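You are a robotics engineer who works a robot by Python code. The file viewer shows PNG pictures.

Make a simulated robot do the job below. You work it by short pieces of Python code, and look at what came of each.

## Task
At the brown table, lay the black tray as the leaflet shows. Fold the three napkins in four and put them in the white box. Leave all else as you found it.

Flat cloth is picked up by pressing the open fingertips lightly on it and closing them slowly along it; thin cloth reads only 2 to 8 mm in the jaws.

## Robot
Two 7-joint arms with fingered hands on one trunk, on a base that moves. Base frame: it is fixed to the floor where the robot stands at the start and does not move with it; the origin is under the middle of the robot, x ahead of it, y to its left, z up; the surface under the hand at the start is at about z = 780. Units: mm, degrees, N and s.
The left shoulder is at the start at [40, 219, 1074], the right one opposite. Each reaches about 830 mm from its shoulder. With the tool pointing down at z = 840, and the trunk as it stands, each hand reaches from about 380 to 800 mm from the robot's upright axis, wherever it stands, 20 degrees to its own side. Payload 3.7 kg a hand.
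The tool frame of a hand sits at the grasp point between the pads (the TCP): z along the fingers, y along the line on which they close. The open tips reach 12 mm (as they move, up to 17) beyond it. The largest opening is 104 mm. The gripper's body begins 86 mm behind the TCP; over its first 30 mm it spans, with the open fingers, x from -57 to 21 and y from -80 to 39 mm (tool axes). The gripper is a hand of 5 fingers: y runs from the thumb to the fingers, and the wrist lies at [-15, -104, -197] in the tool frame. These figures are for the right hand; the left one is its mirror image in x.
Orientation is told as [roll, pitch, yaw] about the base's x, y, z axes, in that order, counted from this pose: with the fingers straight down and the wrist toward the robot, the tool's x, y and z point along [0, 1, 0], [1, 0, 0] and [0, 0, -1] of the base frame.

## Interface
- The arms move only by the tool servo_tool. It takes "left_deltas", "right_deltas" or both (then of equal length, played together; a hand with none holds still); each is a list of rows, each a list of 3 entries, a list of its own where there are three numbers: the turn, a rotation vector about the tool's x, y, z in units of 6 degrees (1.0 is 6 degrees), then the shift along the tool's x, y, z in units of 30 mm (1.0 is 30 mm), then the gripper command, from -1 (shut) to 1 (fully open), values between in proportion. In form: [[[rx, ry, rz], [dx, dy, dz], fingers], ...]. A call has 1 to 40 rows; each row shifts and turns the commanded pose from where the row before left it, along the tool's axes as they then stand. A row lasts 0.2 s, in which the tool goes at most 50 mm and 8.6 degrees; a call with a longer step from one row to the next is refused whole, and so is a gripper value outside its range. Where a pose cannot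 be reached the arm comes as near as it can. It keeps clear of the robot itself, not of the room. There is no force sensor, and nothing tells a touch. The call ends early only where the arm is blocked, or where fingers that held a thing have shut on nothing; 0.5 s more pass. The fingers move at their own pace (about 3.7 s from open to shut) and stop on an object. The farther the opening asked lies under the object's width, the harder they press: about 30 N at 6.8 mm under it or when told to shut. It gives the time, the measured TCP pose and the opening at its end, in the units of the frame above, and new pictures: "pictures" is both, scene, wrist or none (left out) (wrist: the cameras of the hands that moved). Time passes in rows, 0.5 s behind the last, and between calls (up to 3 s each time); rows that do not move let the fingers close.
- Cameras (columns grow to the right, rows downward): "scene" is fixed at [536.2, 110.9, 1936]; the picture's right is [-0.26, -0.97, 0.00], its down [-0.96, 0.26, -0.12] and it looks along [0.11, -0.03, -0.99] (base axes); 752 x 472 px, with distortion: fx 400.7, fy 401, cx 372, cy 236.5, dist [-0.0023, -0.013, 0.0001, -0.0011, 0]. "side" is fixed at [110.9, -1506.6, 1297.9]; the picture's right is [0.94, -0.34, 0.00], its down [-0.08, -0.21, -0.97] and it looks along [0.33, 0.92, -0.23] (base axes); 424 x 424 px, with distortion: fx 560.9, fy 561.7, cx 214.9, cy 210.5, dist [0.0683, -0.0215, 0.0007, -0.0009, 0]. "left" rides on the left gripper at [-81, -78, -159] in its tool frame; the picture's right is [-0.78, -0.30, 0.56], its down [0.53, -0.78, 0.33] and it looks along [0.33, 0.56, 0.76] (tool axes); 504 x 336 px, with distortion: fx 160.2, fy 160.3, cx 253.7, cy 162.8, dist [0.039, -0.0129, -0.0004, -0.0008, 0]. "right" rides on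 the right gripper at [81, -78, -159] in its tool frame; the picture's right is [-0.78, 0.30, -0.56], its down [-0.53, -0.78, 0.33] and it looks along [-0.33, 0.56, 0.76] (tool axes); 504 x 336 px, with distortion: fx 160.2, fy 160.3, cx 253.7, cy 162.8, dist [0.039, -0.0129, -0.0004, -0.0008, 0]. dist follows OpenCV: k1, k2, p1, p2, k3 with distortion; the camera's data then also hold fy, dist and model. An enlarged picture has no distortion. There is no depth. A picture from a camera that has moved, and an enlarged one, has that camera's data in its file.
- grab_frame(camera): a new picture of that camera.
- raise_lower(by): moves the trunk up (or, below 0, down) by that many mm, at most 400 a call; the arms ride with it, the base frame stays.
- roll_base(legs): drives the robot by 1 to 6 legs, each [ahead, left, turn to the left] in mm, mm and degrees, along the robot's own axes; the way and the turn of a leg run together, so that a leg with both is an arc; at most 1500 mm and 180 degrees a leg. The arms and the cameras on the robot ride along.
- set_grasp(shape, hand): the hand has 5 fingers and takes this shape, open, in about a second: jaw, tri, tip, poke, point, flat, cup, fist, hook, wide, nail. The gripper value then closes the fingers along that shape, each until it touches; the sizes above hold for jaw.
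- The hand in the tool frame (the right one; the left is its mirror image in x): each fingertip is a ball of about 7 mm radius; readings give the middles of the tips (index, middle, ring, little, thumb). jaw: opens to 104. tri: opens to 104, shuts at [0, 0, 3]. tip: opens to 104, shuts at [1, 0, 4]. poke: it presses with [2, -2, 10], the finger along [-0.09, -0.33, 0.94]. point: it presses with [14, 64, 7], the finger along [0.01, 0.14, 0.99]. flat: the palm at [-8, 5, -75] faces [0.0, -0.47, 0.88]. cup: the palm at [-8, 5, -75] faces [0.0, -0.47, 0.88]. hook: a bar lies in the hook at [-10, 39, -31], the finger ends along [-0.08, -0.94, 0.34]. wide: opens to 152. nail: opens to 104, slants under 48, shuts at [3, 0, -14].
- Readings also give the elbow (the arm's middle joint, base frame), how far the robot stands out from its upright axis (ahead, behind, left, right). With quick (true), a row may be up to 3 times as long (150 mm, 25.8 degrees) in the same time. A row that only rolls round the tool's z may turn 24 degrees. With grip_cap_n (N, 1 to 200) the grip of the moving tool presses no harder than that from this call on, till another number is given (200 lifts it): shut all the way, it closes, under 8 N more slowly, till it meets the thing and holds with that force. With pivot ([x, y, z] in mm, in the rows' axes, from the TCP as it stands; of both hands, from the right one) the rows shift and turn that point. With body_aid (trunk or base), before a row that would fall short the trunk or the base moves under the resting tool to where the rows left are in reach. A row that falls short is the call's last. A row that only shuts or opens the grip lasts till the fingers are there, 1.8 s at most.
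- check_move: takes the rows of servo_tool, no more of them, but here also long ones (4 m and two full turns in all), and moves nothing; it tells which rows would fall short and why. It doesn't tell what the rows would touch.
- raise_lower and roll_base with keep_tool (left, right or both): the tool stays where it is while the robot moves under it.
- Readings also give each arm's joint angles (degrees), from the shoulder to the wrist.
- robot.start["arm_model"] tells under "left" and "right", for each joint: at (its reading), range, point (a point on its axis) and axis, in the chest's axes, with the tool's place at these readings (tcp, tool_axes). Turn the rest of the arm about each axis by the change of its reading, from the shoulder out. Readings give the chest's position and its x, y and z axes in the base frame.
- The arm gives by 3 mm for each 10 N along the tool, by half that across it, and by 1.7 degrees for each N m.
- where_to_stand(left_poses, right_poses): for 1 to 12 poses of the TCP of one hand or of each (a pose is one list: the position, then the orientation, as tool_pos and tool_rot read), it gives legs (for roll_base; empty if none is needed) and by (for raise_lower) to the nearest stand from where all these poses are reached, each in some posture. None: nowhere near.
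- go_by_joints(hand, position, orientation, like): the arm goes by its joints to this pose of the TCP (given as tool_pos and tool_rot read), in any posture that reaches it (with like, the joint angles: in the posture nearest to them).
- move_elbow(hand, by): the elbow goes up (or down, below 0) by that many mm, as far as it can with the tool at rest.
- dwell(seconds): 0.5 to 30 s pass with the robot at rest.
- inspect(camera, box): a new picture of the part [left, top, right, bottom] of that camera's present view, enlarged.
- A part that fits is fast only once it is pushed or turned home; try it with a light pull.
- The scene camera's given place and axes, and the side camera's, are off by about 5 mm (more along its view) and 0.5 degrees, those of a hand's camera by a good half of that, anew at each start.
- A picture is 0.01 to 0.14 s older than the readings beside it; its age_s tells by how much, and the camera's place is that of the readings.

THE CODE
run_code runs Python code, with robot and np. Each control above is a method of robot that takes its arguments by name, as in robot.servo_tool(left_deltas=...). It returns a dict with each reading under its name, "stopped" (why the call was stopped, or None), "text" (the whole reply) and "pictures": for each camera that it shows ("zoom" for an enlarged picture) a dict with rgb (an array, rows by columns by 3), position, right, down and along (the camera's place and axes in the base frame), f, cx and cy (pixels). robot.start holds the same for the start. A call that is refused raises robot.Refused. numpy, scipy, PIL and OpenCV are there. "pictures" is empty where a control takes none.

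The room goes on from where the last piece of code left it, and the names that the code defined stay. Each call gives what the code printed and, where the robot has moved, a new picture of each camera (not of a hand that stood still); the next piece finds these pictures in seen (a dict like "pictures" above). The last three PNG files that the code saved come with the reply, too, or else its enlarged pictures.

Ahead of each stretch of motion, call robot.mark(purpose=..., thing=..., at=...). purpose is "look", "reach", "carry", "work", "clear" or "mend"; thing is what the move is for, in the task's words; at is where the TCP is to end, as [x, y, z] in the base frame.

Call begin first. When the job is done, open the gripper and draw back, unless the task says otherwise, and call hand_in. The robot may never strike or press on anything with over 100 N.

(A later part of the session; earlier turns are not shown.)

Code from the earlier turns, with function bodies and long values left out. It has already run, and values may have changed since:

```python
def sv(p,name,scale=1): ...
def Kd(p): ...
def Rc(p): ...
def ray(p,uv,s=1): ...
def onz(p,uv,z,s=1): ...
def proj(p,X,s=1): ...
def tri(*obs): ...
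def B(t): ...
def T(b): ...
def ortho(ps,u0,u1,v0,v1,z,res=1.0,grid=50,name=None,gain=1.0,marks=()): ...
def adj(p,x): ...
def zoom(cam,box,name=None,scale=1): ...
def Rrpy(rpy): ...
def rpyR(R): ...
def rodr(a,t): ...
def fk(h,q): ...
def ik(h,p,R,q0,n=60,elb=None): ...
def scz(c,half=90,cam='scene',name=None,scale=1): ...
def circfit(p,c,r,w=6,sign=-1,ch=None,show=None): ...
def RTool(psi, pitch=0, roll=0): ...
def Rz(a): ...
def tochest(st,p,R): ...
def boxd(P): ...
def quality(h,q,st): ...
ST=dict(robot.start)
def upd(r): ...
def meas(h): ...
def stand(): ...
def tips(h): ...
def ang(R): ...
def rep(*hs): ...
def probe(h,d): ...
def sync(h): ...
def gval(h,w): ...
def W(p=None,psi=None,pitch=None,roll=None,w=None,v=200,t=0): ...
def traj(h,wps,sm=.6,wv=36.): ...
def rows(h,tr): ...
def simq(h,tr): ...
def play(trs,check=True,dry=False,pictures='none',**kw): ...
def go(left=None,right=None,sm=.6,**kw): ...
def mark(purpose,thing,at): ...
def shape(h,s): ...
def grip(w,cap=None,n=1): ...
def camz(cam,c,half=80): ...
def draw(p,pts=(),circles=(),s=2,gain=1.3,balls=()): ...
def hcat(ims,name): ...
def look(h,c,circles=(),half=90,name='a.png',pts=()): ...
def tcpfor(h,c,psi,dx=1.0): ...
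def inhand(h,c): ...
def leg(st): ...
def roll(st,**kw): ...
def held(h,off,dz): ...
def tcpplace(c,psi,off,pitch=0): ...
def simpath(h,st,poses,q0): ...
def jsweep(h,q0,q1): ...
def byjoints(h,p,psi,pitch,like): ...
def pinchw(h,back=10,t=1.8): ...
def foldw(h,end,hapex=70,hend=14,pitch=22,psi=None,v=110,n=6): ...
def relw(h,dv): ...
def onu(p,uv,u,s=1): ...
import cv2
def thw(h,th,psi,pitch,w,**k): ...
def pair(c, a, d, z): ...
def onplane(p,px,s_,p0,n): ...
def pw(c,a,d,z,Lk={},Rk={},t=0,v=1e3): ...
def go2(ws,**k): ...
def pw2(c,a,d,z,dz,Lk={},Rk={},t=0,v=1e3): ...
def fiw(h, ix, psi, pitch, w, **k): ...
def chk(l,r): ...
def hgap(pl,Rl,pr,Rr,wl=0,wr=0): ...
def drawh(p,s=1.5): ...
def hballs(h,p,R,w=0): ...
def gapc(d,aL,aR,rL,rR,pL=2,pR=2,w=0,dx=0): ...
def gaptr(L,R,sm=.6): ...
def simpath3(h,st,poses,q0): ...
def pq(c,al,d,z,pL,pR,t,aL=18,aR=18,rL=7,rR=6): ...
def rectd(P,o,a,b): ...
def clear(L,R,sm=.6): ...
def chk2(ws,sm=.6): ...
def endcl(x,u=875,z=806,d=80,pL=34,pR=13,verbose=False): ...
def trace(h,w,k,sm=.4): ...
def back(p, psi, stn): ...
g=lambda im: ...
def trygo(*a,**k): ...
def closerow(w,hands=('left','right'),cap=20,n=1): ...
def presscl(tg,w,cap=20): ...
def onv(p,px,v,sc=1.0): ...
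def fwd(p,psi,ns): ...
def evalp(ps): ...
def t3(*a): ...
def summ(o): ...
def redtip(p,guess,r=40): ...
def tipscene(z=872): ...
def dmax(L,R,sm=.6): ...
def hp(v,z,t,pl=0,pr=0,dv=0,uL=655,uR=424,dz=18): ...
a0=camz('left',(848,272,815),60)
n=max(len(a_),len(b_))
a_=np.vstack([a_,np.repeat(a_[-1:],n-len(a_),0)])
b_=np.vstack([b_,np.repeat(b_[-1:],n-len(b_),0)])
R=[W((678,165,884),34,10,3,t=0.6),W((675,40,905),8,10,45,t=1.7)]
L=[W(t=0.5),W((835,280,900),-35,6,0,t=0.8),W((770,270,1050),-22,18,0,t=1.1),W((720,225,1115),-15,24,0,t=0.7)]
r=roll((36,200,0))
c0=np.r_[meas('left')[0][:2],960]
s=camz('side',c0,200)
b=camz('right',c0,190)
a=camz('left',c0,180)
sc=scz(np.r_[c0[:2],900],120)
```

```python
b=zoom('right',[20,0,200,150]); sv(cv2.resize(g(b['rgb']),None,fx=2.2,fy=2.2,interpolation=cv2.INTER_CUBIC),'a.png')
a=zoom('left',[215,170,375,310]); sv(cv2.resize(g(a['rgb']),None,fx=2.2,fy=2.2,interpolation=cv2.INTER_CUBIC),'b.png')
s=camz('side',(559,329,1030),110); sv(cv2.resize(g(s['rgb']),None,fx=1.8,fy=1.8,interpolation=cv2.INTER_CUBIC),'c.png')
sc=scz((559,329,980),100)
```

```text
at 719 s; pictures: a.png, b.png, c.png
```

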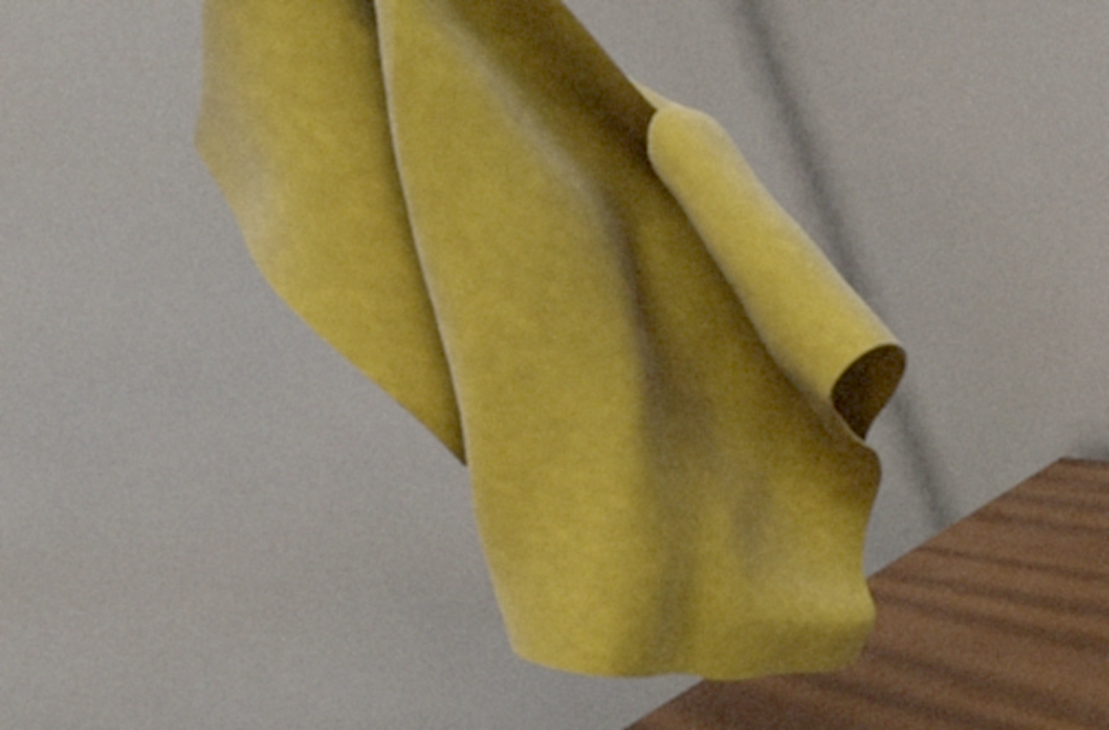

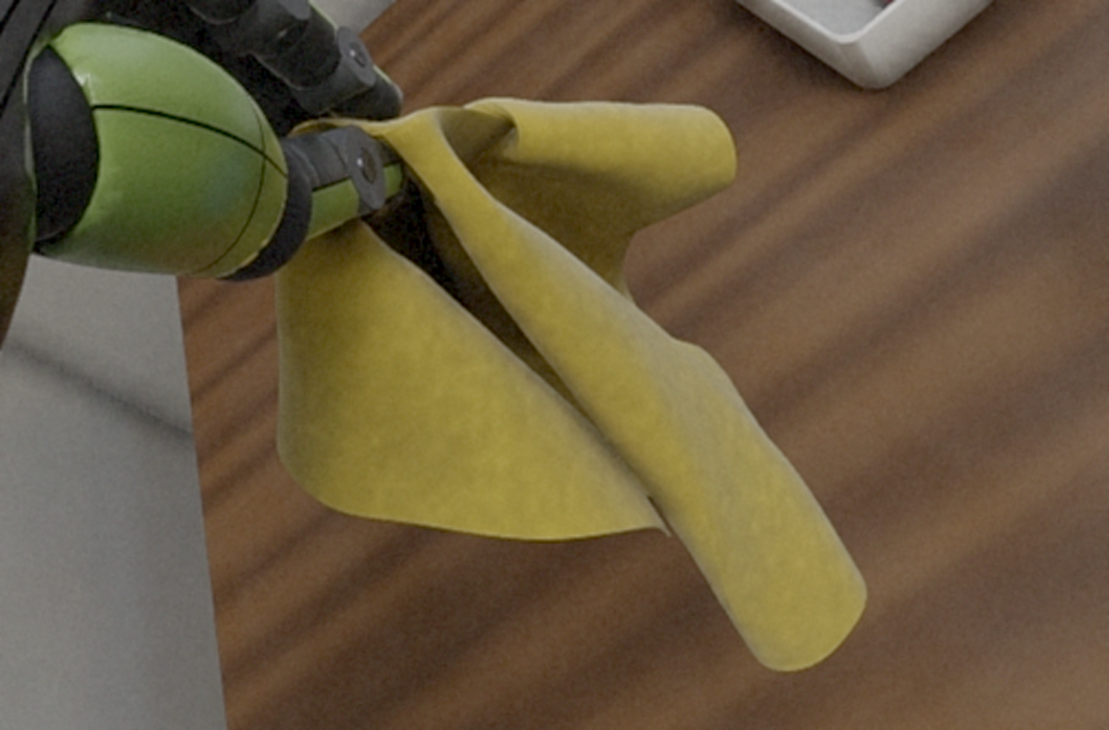

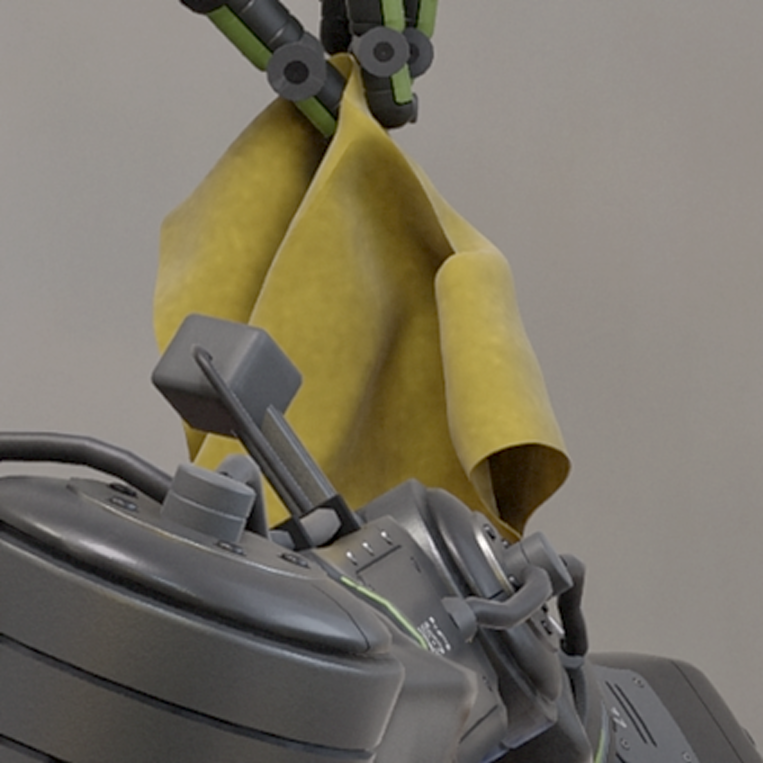

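```python
print('near corner',t3((a,(670,535),2.2),(s,(192,458),1.8)),t3((a,(670,535),2.2),(b,(466,465),2.2)))
print('near-right lobe bottom',t3((a,(800,670),2.2),(b,(515,655),2.2)))
print('far loop',t3((a,(735,160),2.2),(b,(900,355),2.2),(s,(568,460),1.8)))
print('left lobe knee',t3((a,(280,455),2.2),(b,(195,145),2.2),(s,(162,228),1.8)))
sv(cv2.resize(g(sc['rgb']),None,fx=1.4,fy=1.4),'a.png')
for z in (880,900,920,940): 
    o=np.array(b['position']); d=ray(b,(868,640),2.2); X=o+d*(z-o[2])/d[2]; print(z,T(X).round(),(proj(sc,X)*1.4).round(),(proj(a,X)*2.2).round())
```

```text
near corner (array([ 503.6,  337.8, 1010.8]), [0.5, 0.5]) (array([ 502.5,  338.3, 1009.9]), [0.9, 0.9])
near-right lobe bottom (array([483.9, 338.1, 966.7]), [1.3, 1.3])
far loop (array([ 578.1,  263.6, 1011.5]), [10.5, 3.8, 8.5])
left lobe knee (array([ 521.4,  391.1, 1074.6]), [10.7, 6.6, 5.1])
880 [617. 400. 880.] [358. 224.] [534. 445.]
900 [595. 363. 900.] [465. 242.] [606. 423.]
920 [572. 327. 920.] [575. 261.] [694. 396.]
940 [549. 291. 940.] [691. 281.] [804. 362.]
at 719 s; pictures: a.png
```

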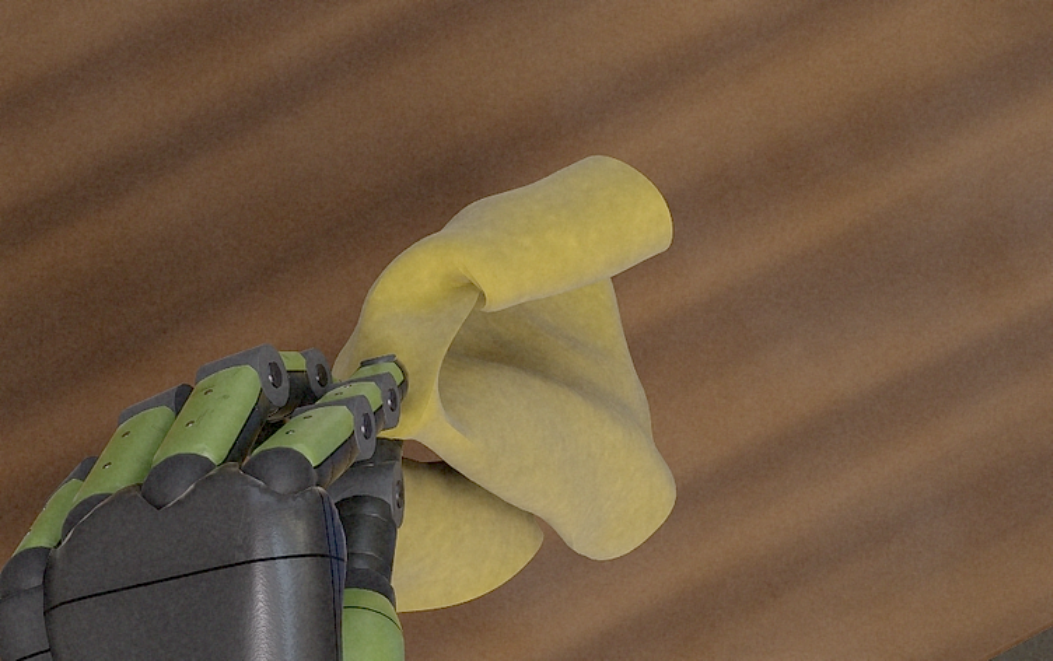

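```python
L=[W((560,300,1090),-82,12,0,t=1.9)]
R=[W((500,130,880),8,16,55,t=1.5)]
print(gaptr(L,R)); go(left=L,right=R,dry=True)
mark('look','yellow napkin',(560,300,1090))
trygo(left=L,right=R)
rep('left','right')
c0=np.array([560,300,985.])
s=camz('side',c0,140); b=camz('right',c0,130); a=camz('left',c0,130); sc=scz((560,300,960),110)
hcat([cv2.resize(g(s['rgb']),None,fx=1.3,fy=1.3),cv2.resize(g(b['rgb']),None,fx=1.7,fy=1.7)],'a.png'); hcat([g(a['rgb']),g(sc['rgb'])],'b.png')
```

```text
('gap', 228.7, (9, 13), 'row', 12, 'of', 13)
left 13 rows; sim (array([ 84.,  38., -59.,  82., 111., -78., -37.]), array([  22. ,  161.2, 1132.2]), np.float64(0.1))
right 13 rows; sim (array([ 44.,  57., -73., 111.,  29.,  -5.,  86.]), array([  27.6,  186.4, 1018.2]), np.float64(0.3))
every row is in reach
left 
left at [ 560.1  299.4 1090. ] psi,pitch,roll [-81.9  12.    0.1] cmd-meas [-0.1  0.6  0. ] w 0.0 q [84, 37, -58, 82, 111, -78, -37] elbow [ 341.  600. 1132.]
right at [499.7 129.7 880.1] psi,pitch,roll [ 8.1 15.8 54.9] cmd-meas [ 0.3  0.3 -0.1] w 36.2 q [45, 57, -74, 111, 30, -5, 85] elbow [ 212. -275. 1020.]
t 722.1 stand [  41.2  203.7   -0.4 1147.4]
at 722 s; pictures: scene, right, left, side, a.png, b.png
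```

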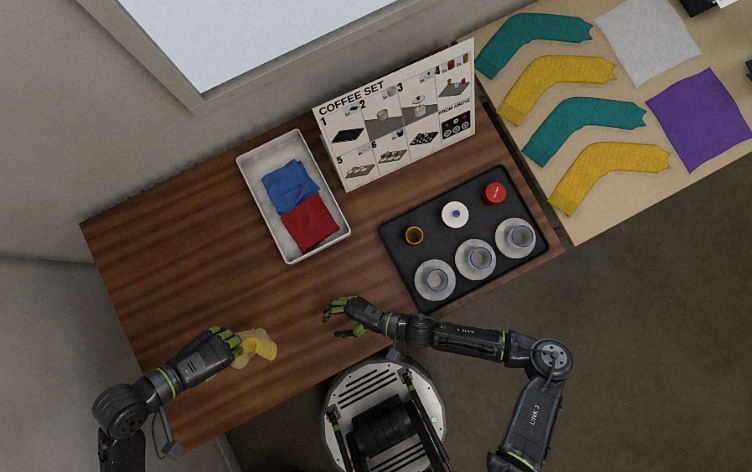

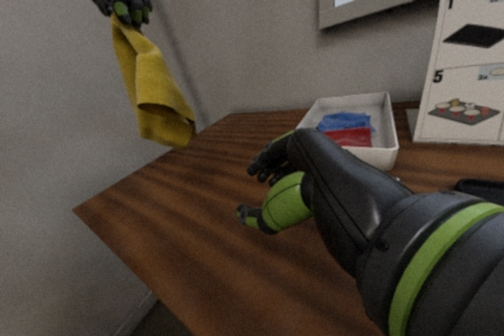

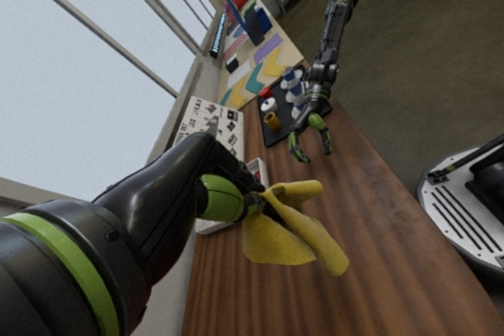

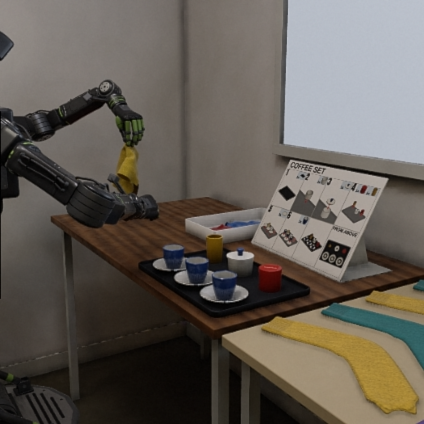

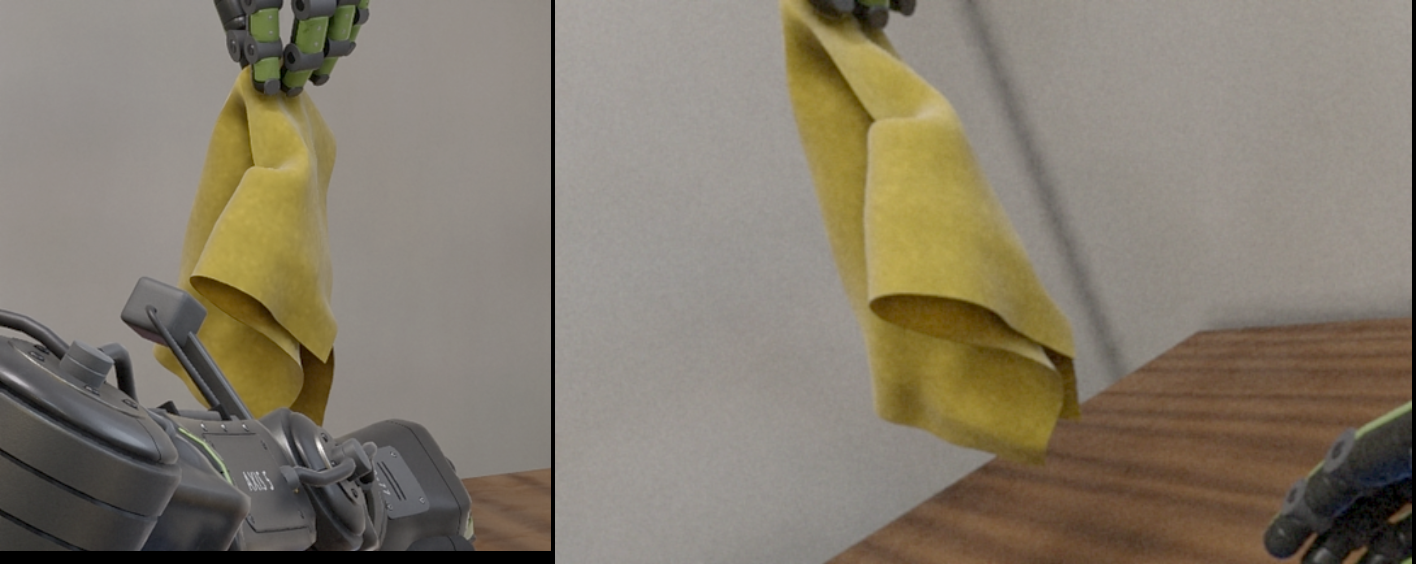

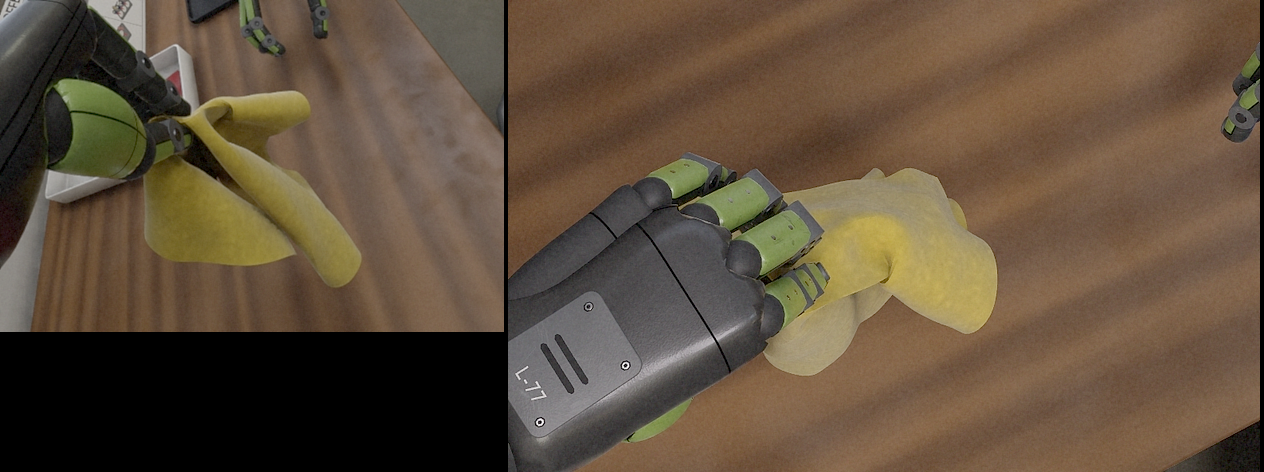

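```python
import inspect as _i
rep('left','right')
```

```text
left at [ 560.1  299.4 1090. ] psi,pitch,roll [-81.9  12.    0.1] cmd-meas [-0.1  0.6  0. ] w 0.0 q [84, 37, -58, 82, 111, -78, -37] elbow [ 341.  600. 1132.]
right at [499.7 129.7 880.1] psi,pitch,roll [ 8.1 15.8 54.9] cmd-meas [ 0.3  0.3 -0.1] w 36.2 q [45, 57, -74, 111, 30, -5, 85] elbow [ 212. -275. 1020.]
t 722.1 stand [  41.2  203.7   -0.4 1147.4]
at 722 s; pictures: none, as the robot has not moved
```

```python
s=scz((560,290,990),130,'side'); b=camz('right',(560,290,970),130); a=camz('left',(560,290,980),110); sc=scz((560,290,990),110)
print([x['rgb'].shape for x in (s,b,a,sc)])
hcat([draw(s,s=2),draw(b,s=2)],'a.png'); hcat([draw(a,s=2),draw(sc,s=2)],'b.png')
print(T(np.array(b['position'])),T(np.array(a['position'])),T(np.array(s['position'])),T(np.array(sc['position'])))
```

```text
[(424, 424, 3), (332, 504, 3), (332, 504, 3), (472, 752, 3)]
[ 394.2   30.5 1011. ] [ 464.6  396.5 1230. ] [ -209.8 -1497.3  1299.6] [ 548.6   -4.5 1932.5]
at 722 s; pictures: a.png
```

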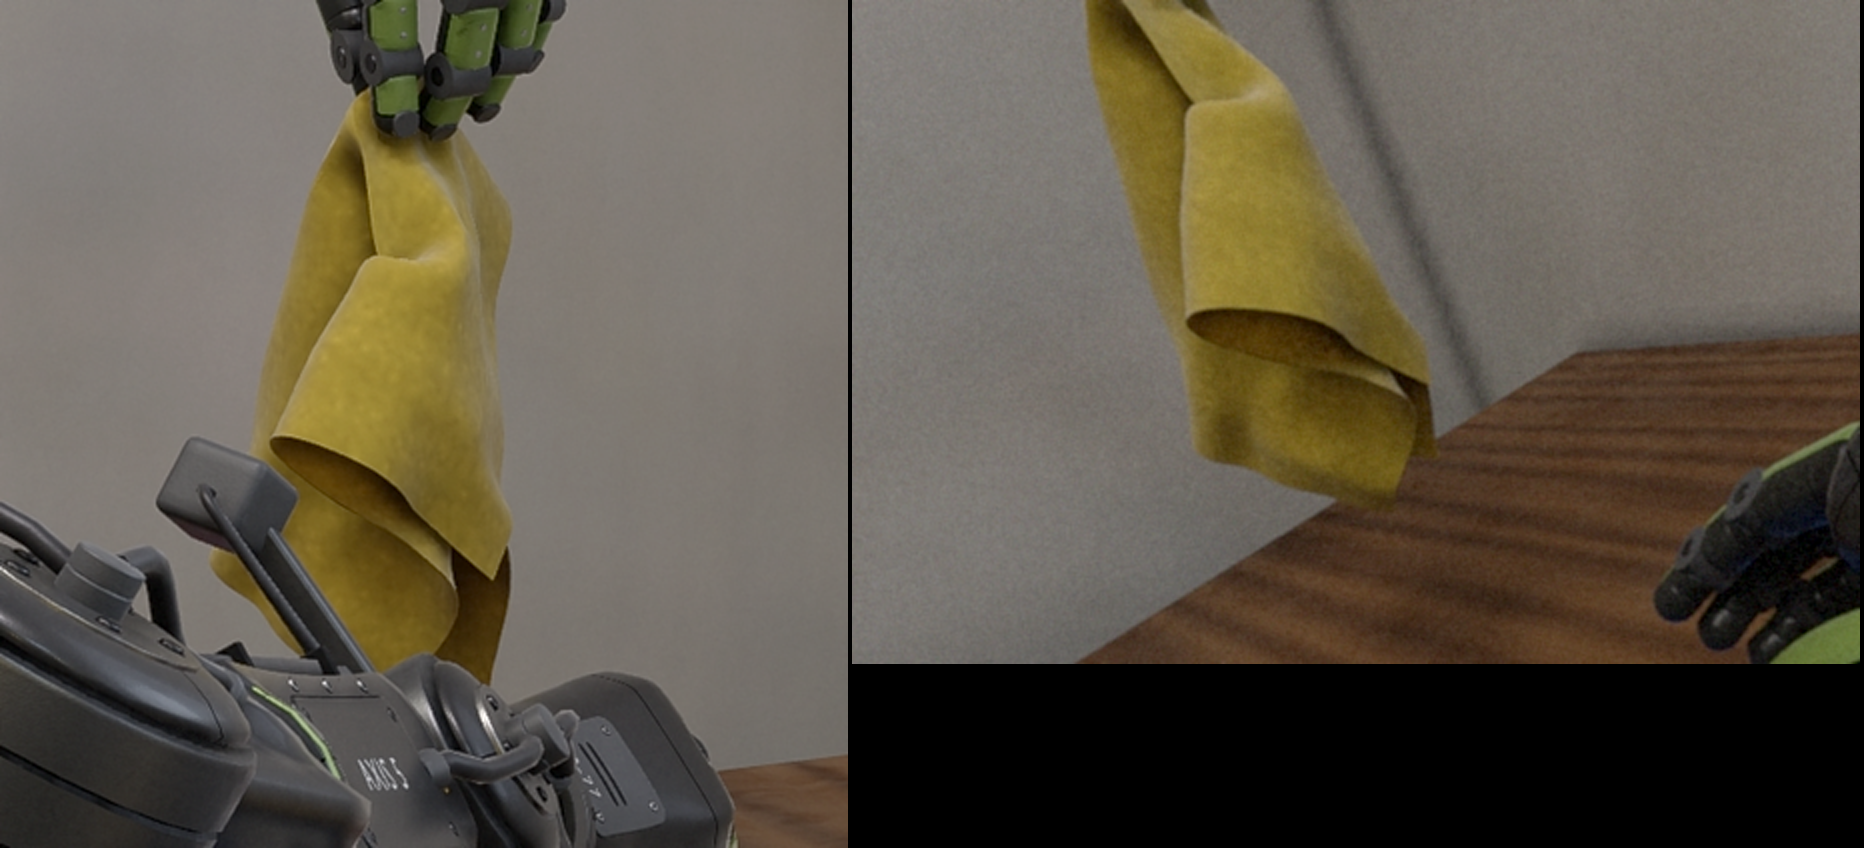

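```python
hcat([draw(a,s=1.6),draw(sc,s=1.2)],'c.png')
print(t3((s,(496,578),2),(b,(1430-852,386),2)))
print(t3((s,(272,440),2),(b,(1187-852,320),2)))
```

```text
(array([581. , 287.3, 939.5]), [1.1, 1.1])
(array([505.7, 282.2, 991.3]), [1.6, 1.6])
at 722 s; pictures: c.png
```

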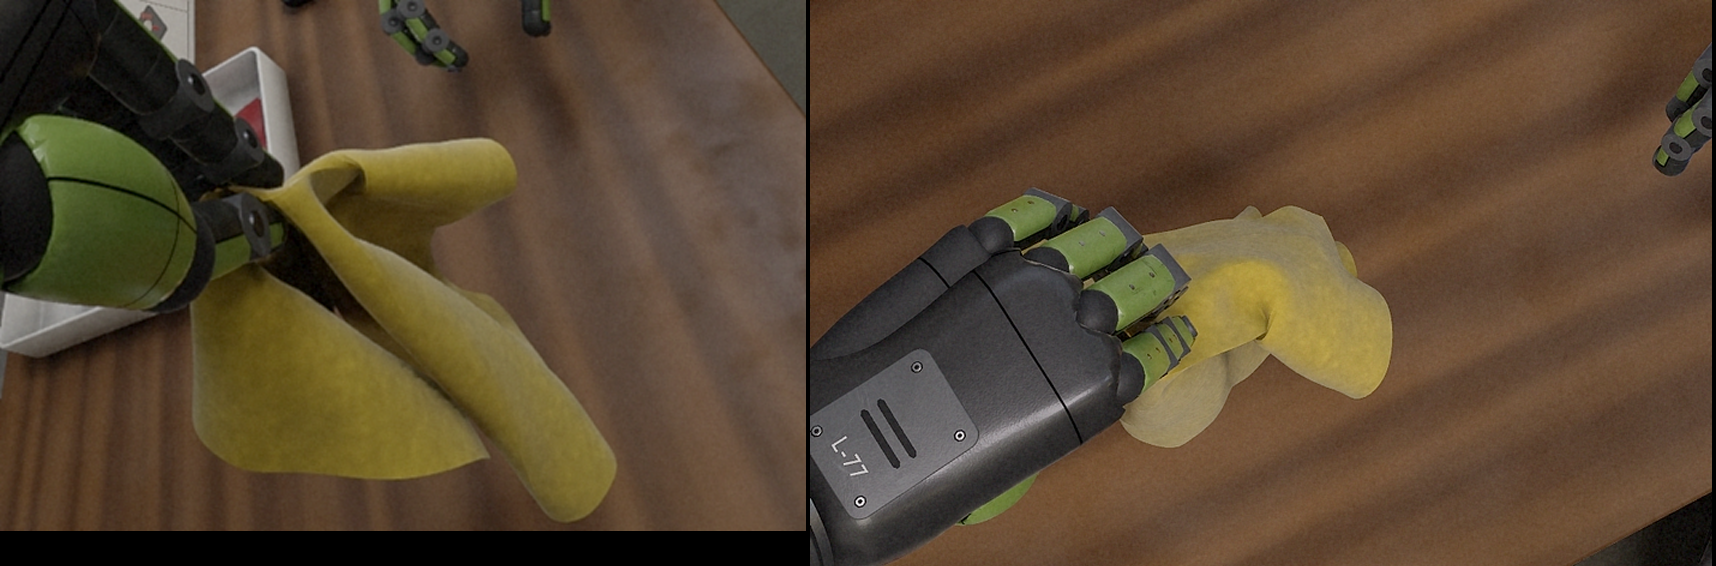

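```python
C1=np.array([581,287.3,939.5])
s2=scz((570,295,935),60,'side'); b2=camz('right',(570,295,930),65); sc2=scz((570,295,935),65); a2=camz('left',(570,295,935),80)
hcat([draw(s2,[C1],s=1.8),draw(b2,[C1],s=2)],'a.png')
```

```text
at 722 s; pictures: a.png
```

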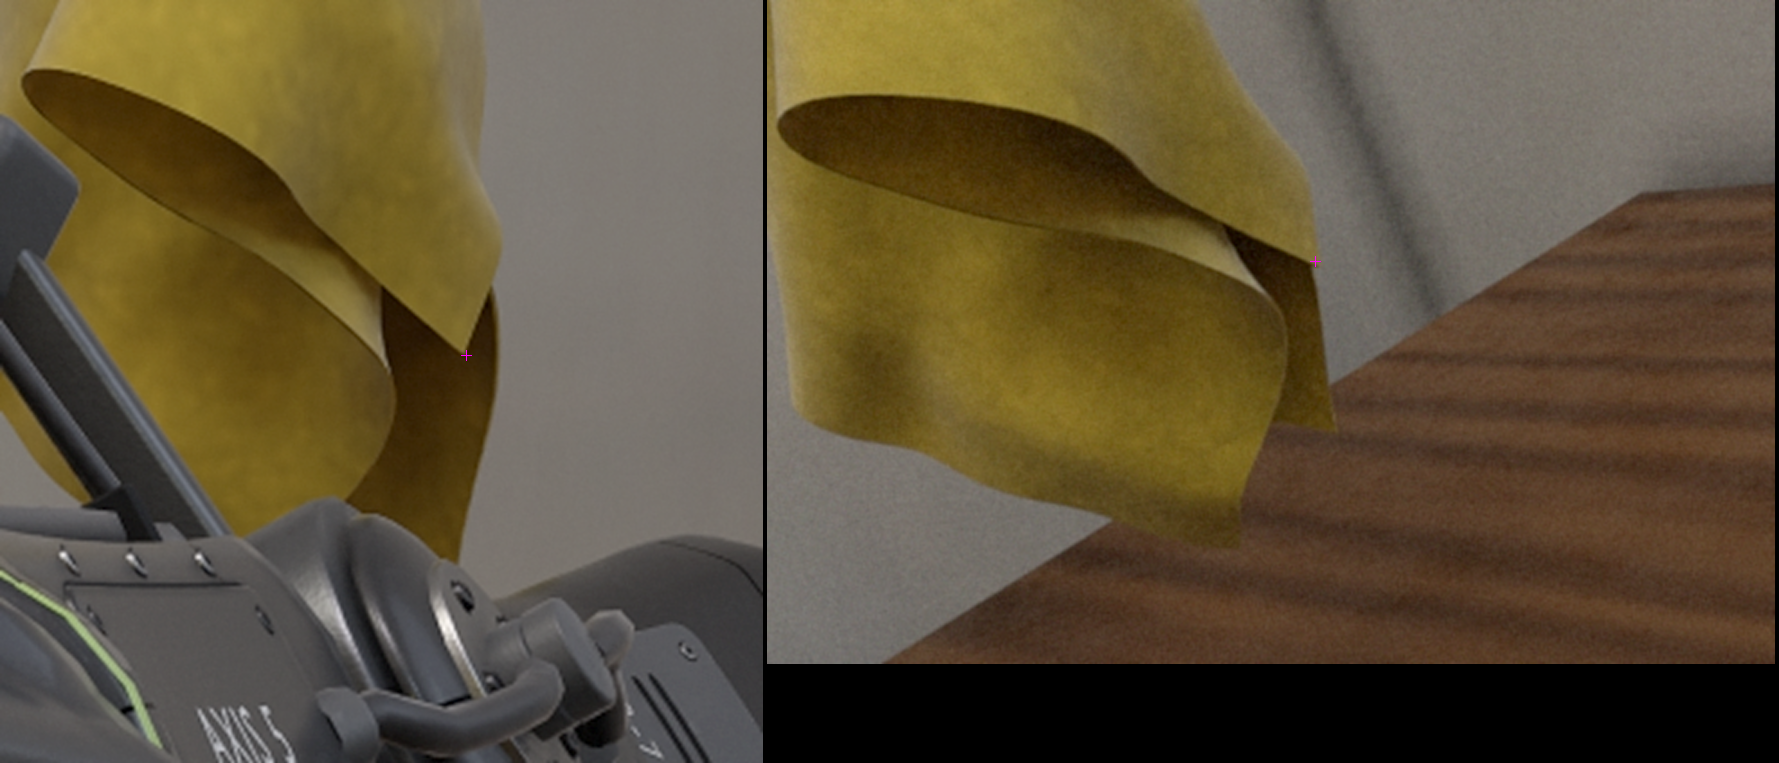

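```python
hcat([draw(sc2,[C1],s=1.3),draw(a2,[C1],s=1.6)],'b.png')
```

```text
at 722 s; pictures: b.png
```

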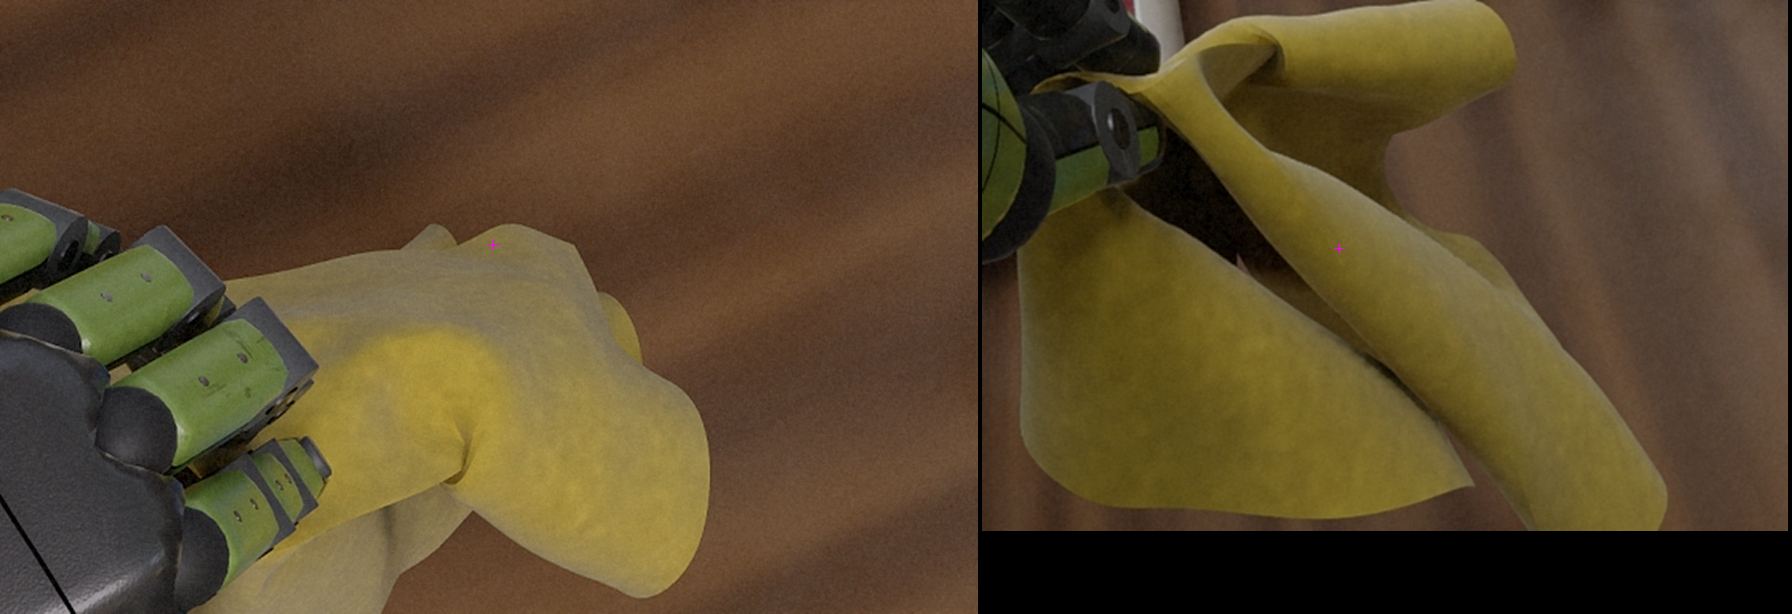

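```python
print(t3((s2,(463,351),1.8),(sc2,(573,243),1.3),(b2,(1316-767,266),2)))
print(t3((s2,(463,351),1.8),(sc2,(573,243),1.3)))
print(t3((sc2,(573,243),1.3),(b2,(1316-767,266),2)))
# edge going up
print('up',t3((s2,(501,245),1.8),(sc2,(510,224),1.3)))
# hem
print('hem',t3((s2,(290,190),1.8),(b2,(1135-767,165),2)), t3((s2,(290,190),1.8),(sc2,(645,368),1.3)))
print('loop',t3((s2,(22,80),1.8),(sc2,(655,597),1.3)))
print('low tip', t3((b2,(1240-767,548),2),(a2,(1500-982,270),1.6)))
for z in (880,890,900,910): print(z,T(onz(b2,(1240-767,548),z,2)) if True else 0, T(onz(b2,(1335-767,432),z,2)))
```

```text
(array([572.5, 272.3, 942.9]), [1.1, 1.2, 2.2])
(array([573.3, 271.2, 943.5]), [0.1, 0.1])
(array([572.1, 272.5, 942.4]), [1.7, 1.7])
up (array([582.5, 276.9, 958.4]), [0.1, 0.1])
hem (array([546.6, 274.2, 970.4]), [0.4, 0.4]) (array([542.2, 261.2, 972.9]), [1.2, 1.2])
loop (array([502.6, 272.8, 991.8]), [0.2, 0.2])
low tip (array([545.4, 293.7, 898. ]), [2.3, 2.3])
880 [565.9 334.4 880. ] [619.1 360.8 880. ]
890 [552.8 311.2 890. ] [601.9 335.6 890. ]
900 [539.7 288.  900. ] [584.7 310.4 900. ]
910 [526.6 264.8 910. ] [567.6 285.2 910. ]
at 722 s; pictures: none, as the robot has not moved
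```

```python
st=stand(); q0=ST['right_joint angles']
for z in (910,960):
  for psi in (10,30,50):
    for rl in (55,75,90):
        o=simpath3('right',st,[(500,130,880,8,16,55),(548,285,z,psi,0,rl)],q0)[-1]
        print(z,psi,rl,o)
q0=ST['left_joint angles']
for psi in (-100,-120,-140): print(psi,simpath3('left',st,[(560,300,1090,-82,12,0),(560,300,1140,psi,12,0)],q0)[-1])
```

```text
910 10 55 ([67, 30, -85, 97, 50, -25, 89], [47, 147], [340, -160, 1039], 0.0)
910 10 75 ([63, 31, -89, 91, 49, 1, 98], [53, 147], [328, -166, 1019], 0.0)
910 10 90 ([57, 29, -89, 83, 47, 18, 105], [52, 139], [319, -154, 991], 0.0)
910 30 55 ([102, 13, -139, 79, 49, 25, 118], [8, 127], [386, -80, 1196], 0.1)
910 30 75 ([86, 18, -126, 70, 41, 38, 126], [21, 134], [383, -103, 1115], 0.1)
910 30 90 ([75, 17, -118, 61, 40, 49, 131], [29, 129], [374, -97, 1062], 0.2)
910 50 55 ([96, 3, -143, 54, 32, 55, 132], [4, 113], [395, -27, 1168], 0.2)
910 50 75 ([81, 2, -133, 34, 30, 72, 142], [14, 107], [390, -17, 1086], 0.2)
910 50 90 ([68, -5, -127, 10, 32, 88, 153], [8, 86], [361, 37, 1014], 3.5)
960 10 55 ([73, 31, -84, 100, 55, -29, 90], [44, 151], [348, -165, 1067], 0.0)
960 10 75 ([67, 33, -87, 96, 52, -5, 99], [48, 152], [333, -175, 1041], 0.0)
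960 10 90 ([60, 31, -86, 90, 50, 11, 104], [54, 146], [322, -167, 1008], 0.0)
960 30 55 ([110, 12, -142, 83, 52, 27, 121], [5, 122], [376, -76, 1241], 0.2)
960 30 75 ([94, 20, -128, 76, 43, 36, 129], [19, 137], [382, -112, 1155], 0.1)
960 30 90 ([82, 20, -119, 69, 42, 45, 132], [28, 136], [377, -113, 1098], 0.2)
960 50 55 ([104, 4, -144, 59, 33, 55, 135], [3, 112], [390, -32, 1207], 0.2)
960 50 75 ([89, 5, -134, 44, 32, 69, 144], [13, 115], [395, -35, 1130], 0.2)
960 50 90 ([79, 3, -127, 32, 34, 79, 151], [20, 107], [388, -19, 1076], 0.2)
-100 ([91, 28, -56, 62, 119, -96, -54], [19, 146], [370, 552, 1167], 0.0)
-120 ([97, 17, -63, 41, 125, -112, -76], [3, 129], [386, 496, 1197], 0.1)
-140 ([112, 14, -110, 37, 161, -112, -104], [3, 117], [374, 476, 1259], 23.5)
at 722 s; pictures: none, as the robot has not moved
```

```python
L=[W((545,290,1132),-98,12,0,t=1.6)]
R=[W(None,w=36,t=1.6)]
print(gaptr(L,R,.8)); go(left=L,sm=.8,dry=True)
mark('reach','yellow napkin corner',(529,288,955))
shape('right','tip')
trygo(left=L,right=R,sm=.8)
rep()
s=scz((535,290,975),75,'side'); b=camz('right',(535,290,965),75); a=camz('left',(535,290,960),90); sc=scz((535,290,960),75)
hcat([draw(s,s=1.8),draw(b,s=2)],'a.png'); hcat([draw(a,s=1.6),draw(sc,s=1.1)],'b.png')
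```

```text
('gap', 229.1, (9, 13), 'row', 0, 'of', 12)
left 12 rows; sim (array([ 89.,  30., -56.,  70., 118., -92., -49.]), array([  23.3,  150.1, 1131.6]), np.float64(0.2))
every row is in reach
left 
left at [ 545.2  289.1 1131.8] psi,pitch,roll [-97.8  11.8  -0.3] cmd-meas [-0.2  0.9  0.2] w 0.0 q [89, 30, -56, 70, 118, -92, -48] elbow [ 363.  562. 1156.]
right at [499.8 129.6 880.1] psi,pitch,roll [ 8.  15.8 54.9] cmd-meas [ 0.2  0.4 -0.1] w 32.7 q [45, 57, -74, 111, 30, -5, 85] elbow [ 211. -275. 1020.]
t 726.3 stand [  41.2  203.7   -0.4 1147.4]
at 726 s; pictures: scene, right, left, side, a.png, b.png
```

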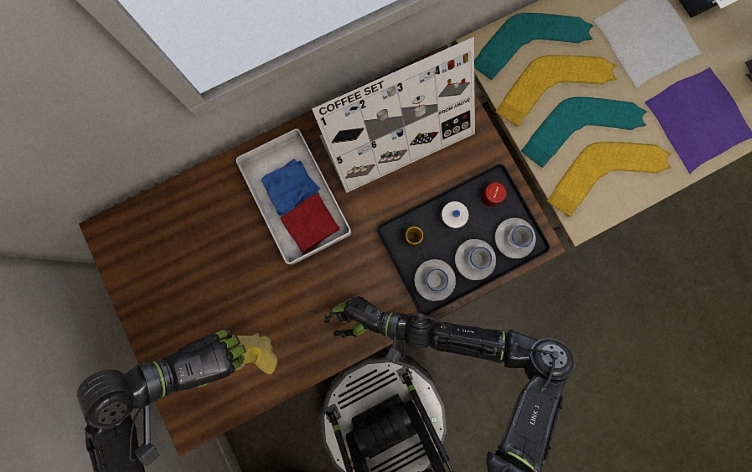

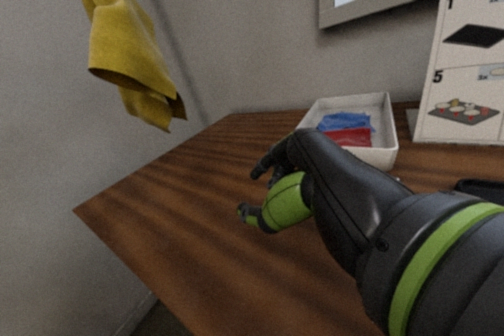

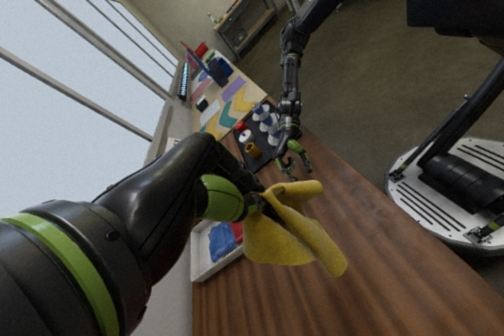

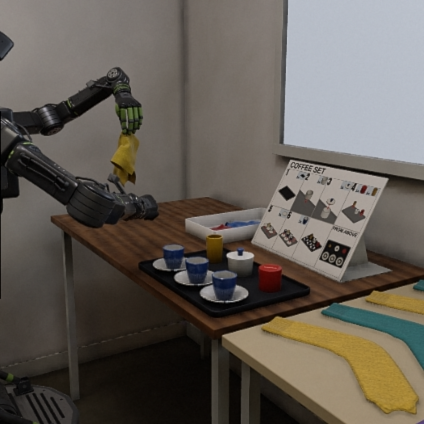

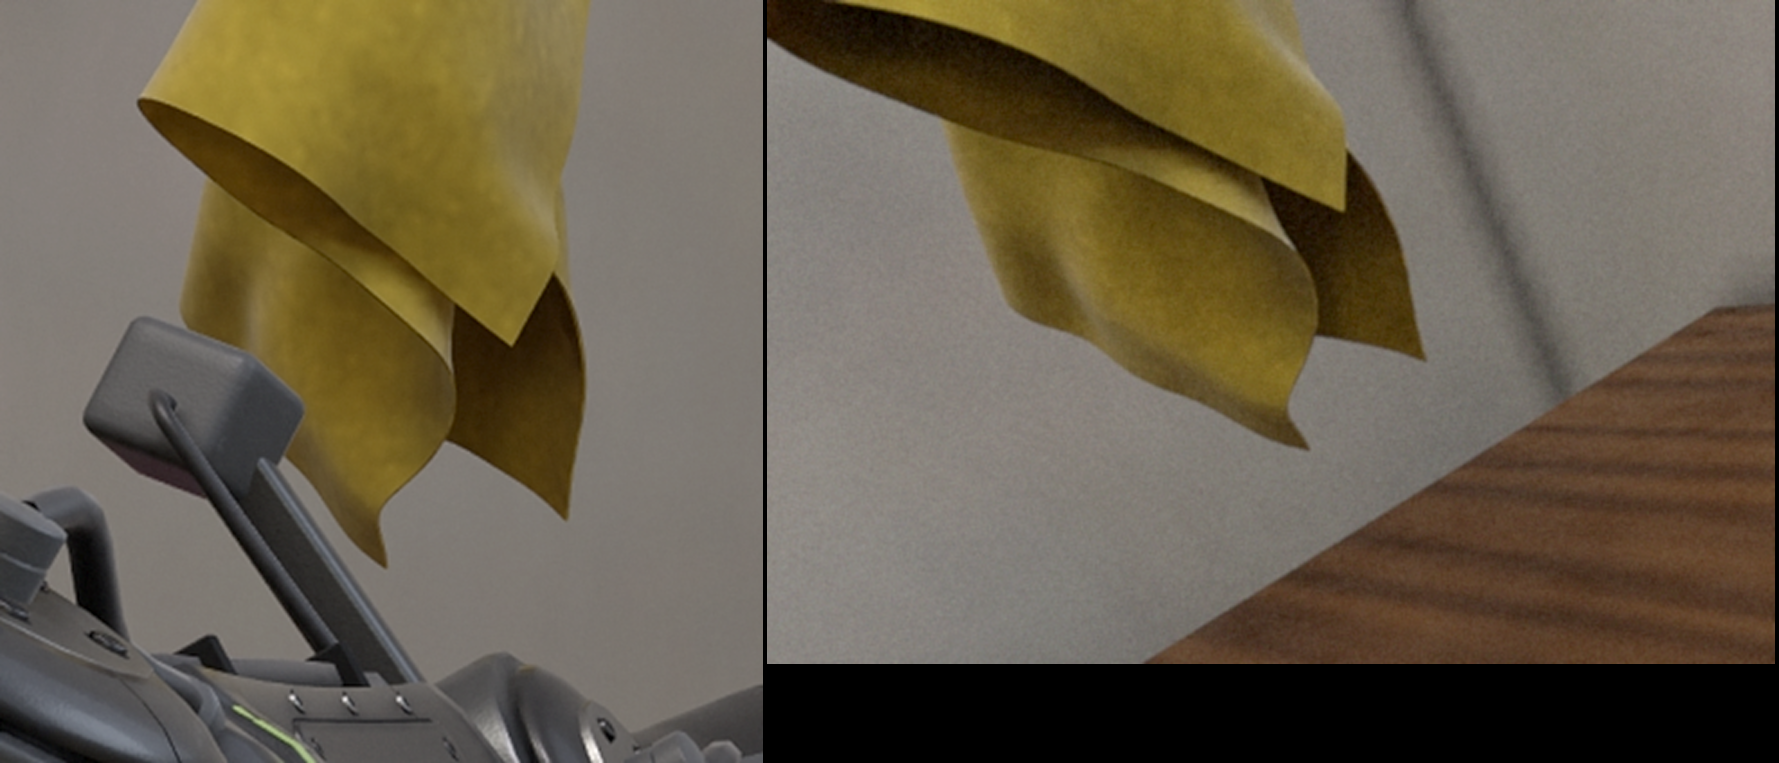

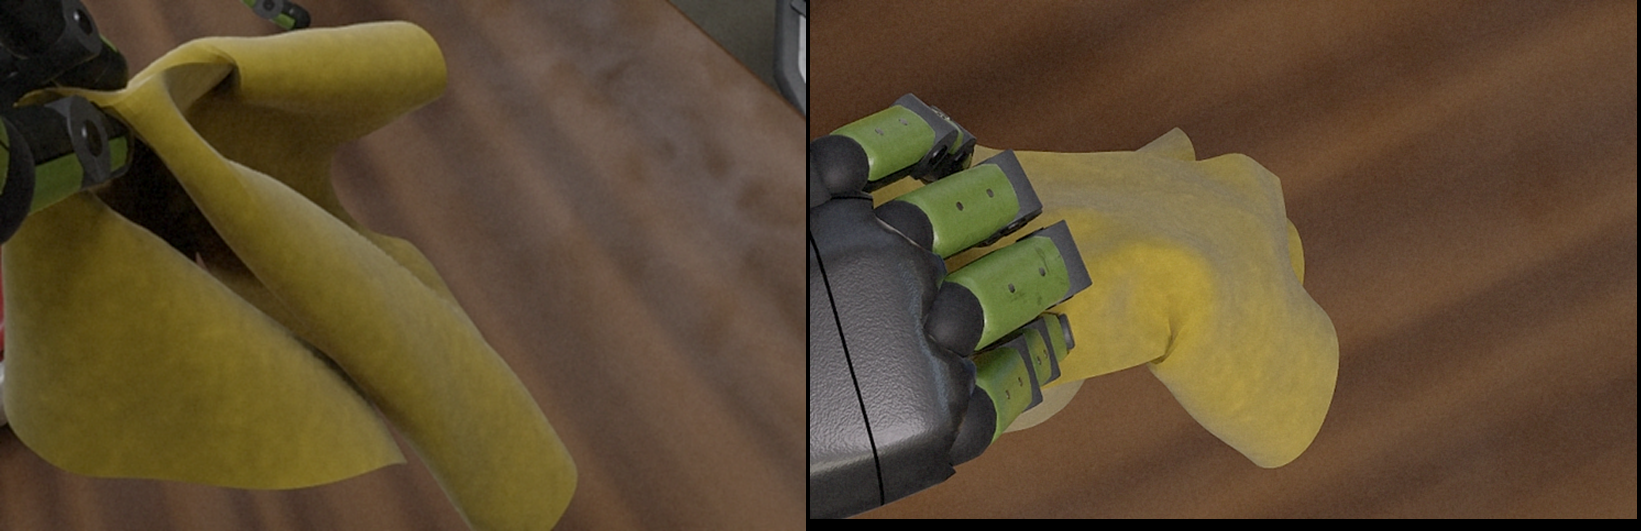

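```python
print('C1',t3((s,(513,346),1.8),(sc,(1281-810,178),1.1)), t3((s,(513,346),1.8),(b,(1344-767,210),2)))
print('C3',t3((s,(568,519),1.8),(sc,(1178-810,128),1.1)), t3((s,(568,519),1.8),(b,(1425-767,359),2)))
print('C3 edge',t3((s,(586,375),1.8),(sc,(1194-810,158),1.1)),t3((s,(555,272),1.8),(b,(1347-767,150),2)))
print('C2',t3((s,(387,567),1.8),(b,(1308-767,449),2)))
print('C2 notch',t3((s,(380,512),1.8),(b,(1288-767,405),2)))
print('C2 bulge',t3((s,(455,400),1.8),(b,(1317-767,300),2)),t3((s,(455,400),1.8),(sc,(1304-810,258),1.1)))
print('C2 hem end',t3((s,(183,320),1.8),(b,(1012-767,308),2)))
print('cross',t3((s,(446,440),1.8),(b,(1314-767,336),2)))
s1,b1,sc1,a1=s,b,sc,a
```

```text
C1 (array([548.6, 258.1, 985.5]), [0.5, 0.5]) (array([555.3, 272.8, 983.4]), [0.6, 0.6])
C3 (array([574.6, 291. , 943.7]), [0.6, 0.6]) (array([580.9, 307.1, 940.3]), [0.3, 0.3])
C3 edge (array([568.6, 278.8, 975.4]), [4.4, 4.4]) (array([570.7, 285.7, 994. ]), [0.4, 0.4])
C2 (array([545.9, 318.5, 931.5]), [1.1, 1.1])
C2 notch (array([541.7, 309.7, 945. ]), [0.5, 0.5])
C2 bulge (array([553.4, 296.9, 967.2]), [1.6, 1.6]) (array([531. , 261.6, 976.7]), [6.6, 6.6])
C2 hem end (array([510.9, 336.3, 982.5]), [1.6, 1.6])
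cross (array([557.2, 311.4, 957.1]), [1.1, 1.1])
at 726 s; pictures: none, as the robot has not moved
```

```python
R=[W((588,224,968),18,2,76,w=36,t=1.4)]
print(gaptr(None,R,.6),clear(None,R,.6)); go(right=R,dry=True)
mark('reach','yellow napkin corner',(568,296,962))
trygo(right=R)
rep('right')
s=scz((555,285,975),75,'side'); b=camz('right',(555,285,965),75); sc=scz((565,275,960),75)
tp=tips('right'); print(tp.round())
hcat([draw(s,s=1.8,balls=tp[[0,4]]),draw(b,[(574.6,291,943.7),(539.5,303,934.5),(548.6,258,985.5)],s=2,balls=tp[[0,4]])],'a.png'); hcat([draw(sc,s=1.1,balls=tp[[0,4]])],'b.png')
```

```text
('gap', 153.9, (29, 9), 'row', 9, 'of', 10) {}
right 10 rows; sim (array([  90.,   31., -120.,   80.,   44.,   29.,  124.]), array([  26.5,  154. , 1020.9]), np.float64(0.2))
every row is in reach
right 
right at [587.8 224.1 968. ] psi,pitch,roll [18.   2.1 76. ] cmd-meas [ 0.2 -0.1  0. ] w 34.6 q [90, 32, -119, 80, 43, 28, 124] elbow [ 356. -169. 1139.]
t 729.0 stand [  41.2  203.7   -0.4 1147.7]
[[610. 236. 968.]
 [599. 177. 971.]
 [600. 166. 957.]
 [601. 156. 948.]
 [562. 218. 966.]]
at 729 s; pictures: scene, right, side, a.png, b.png
```

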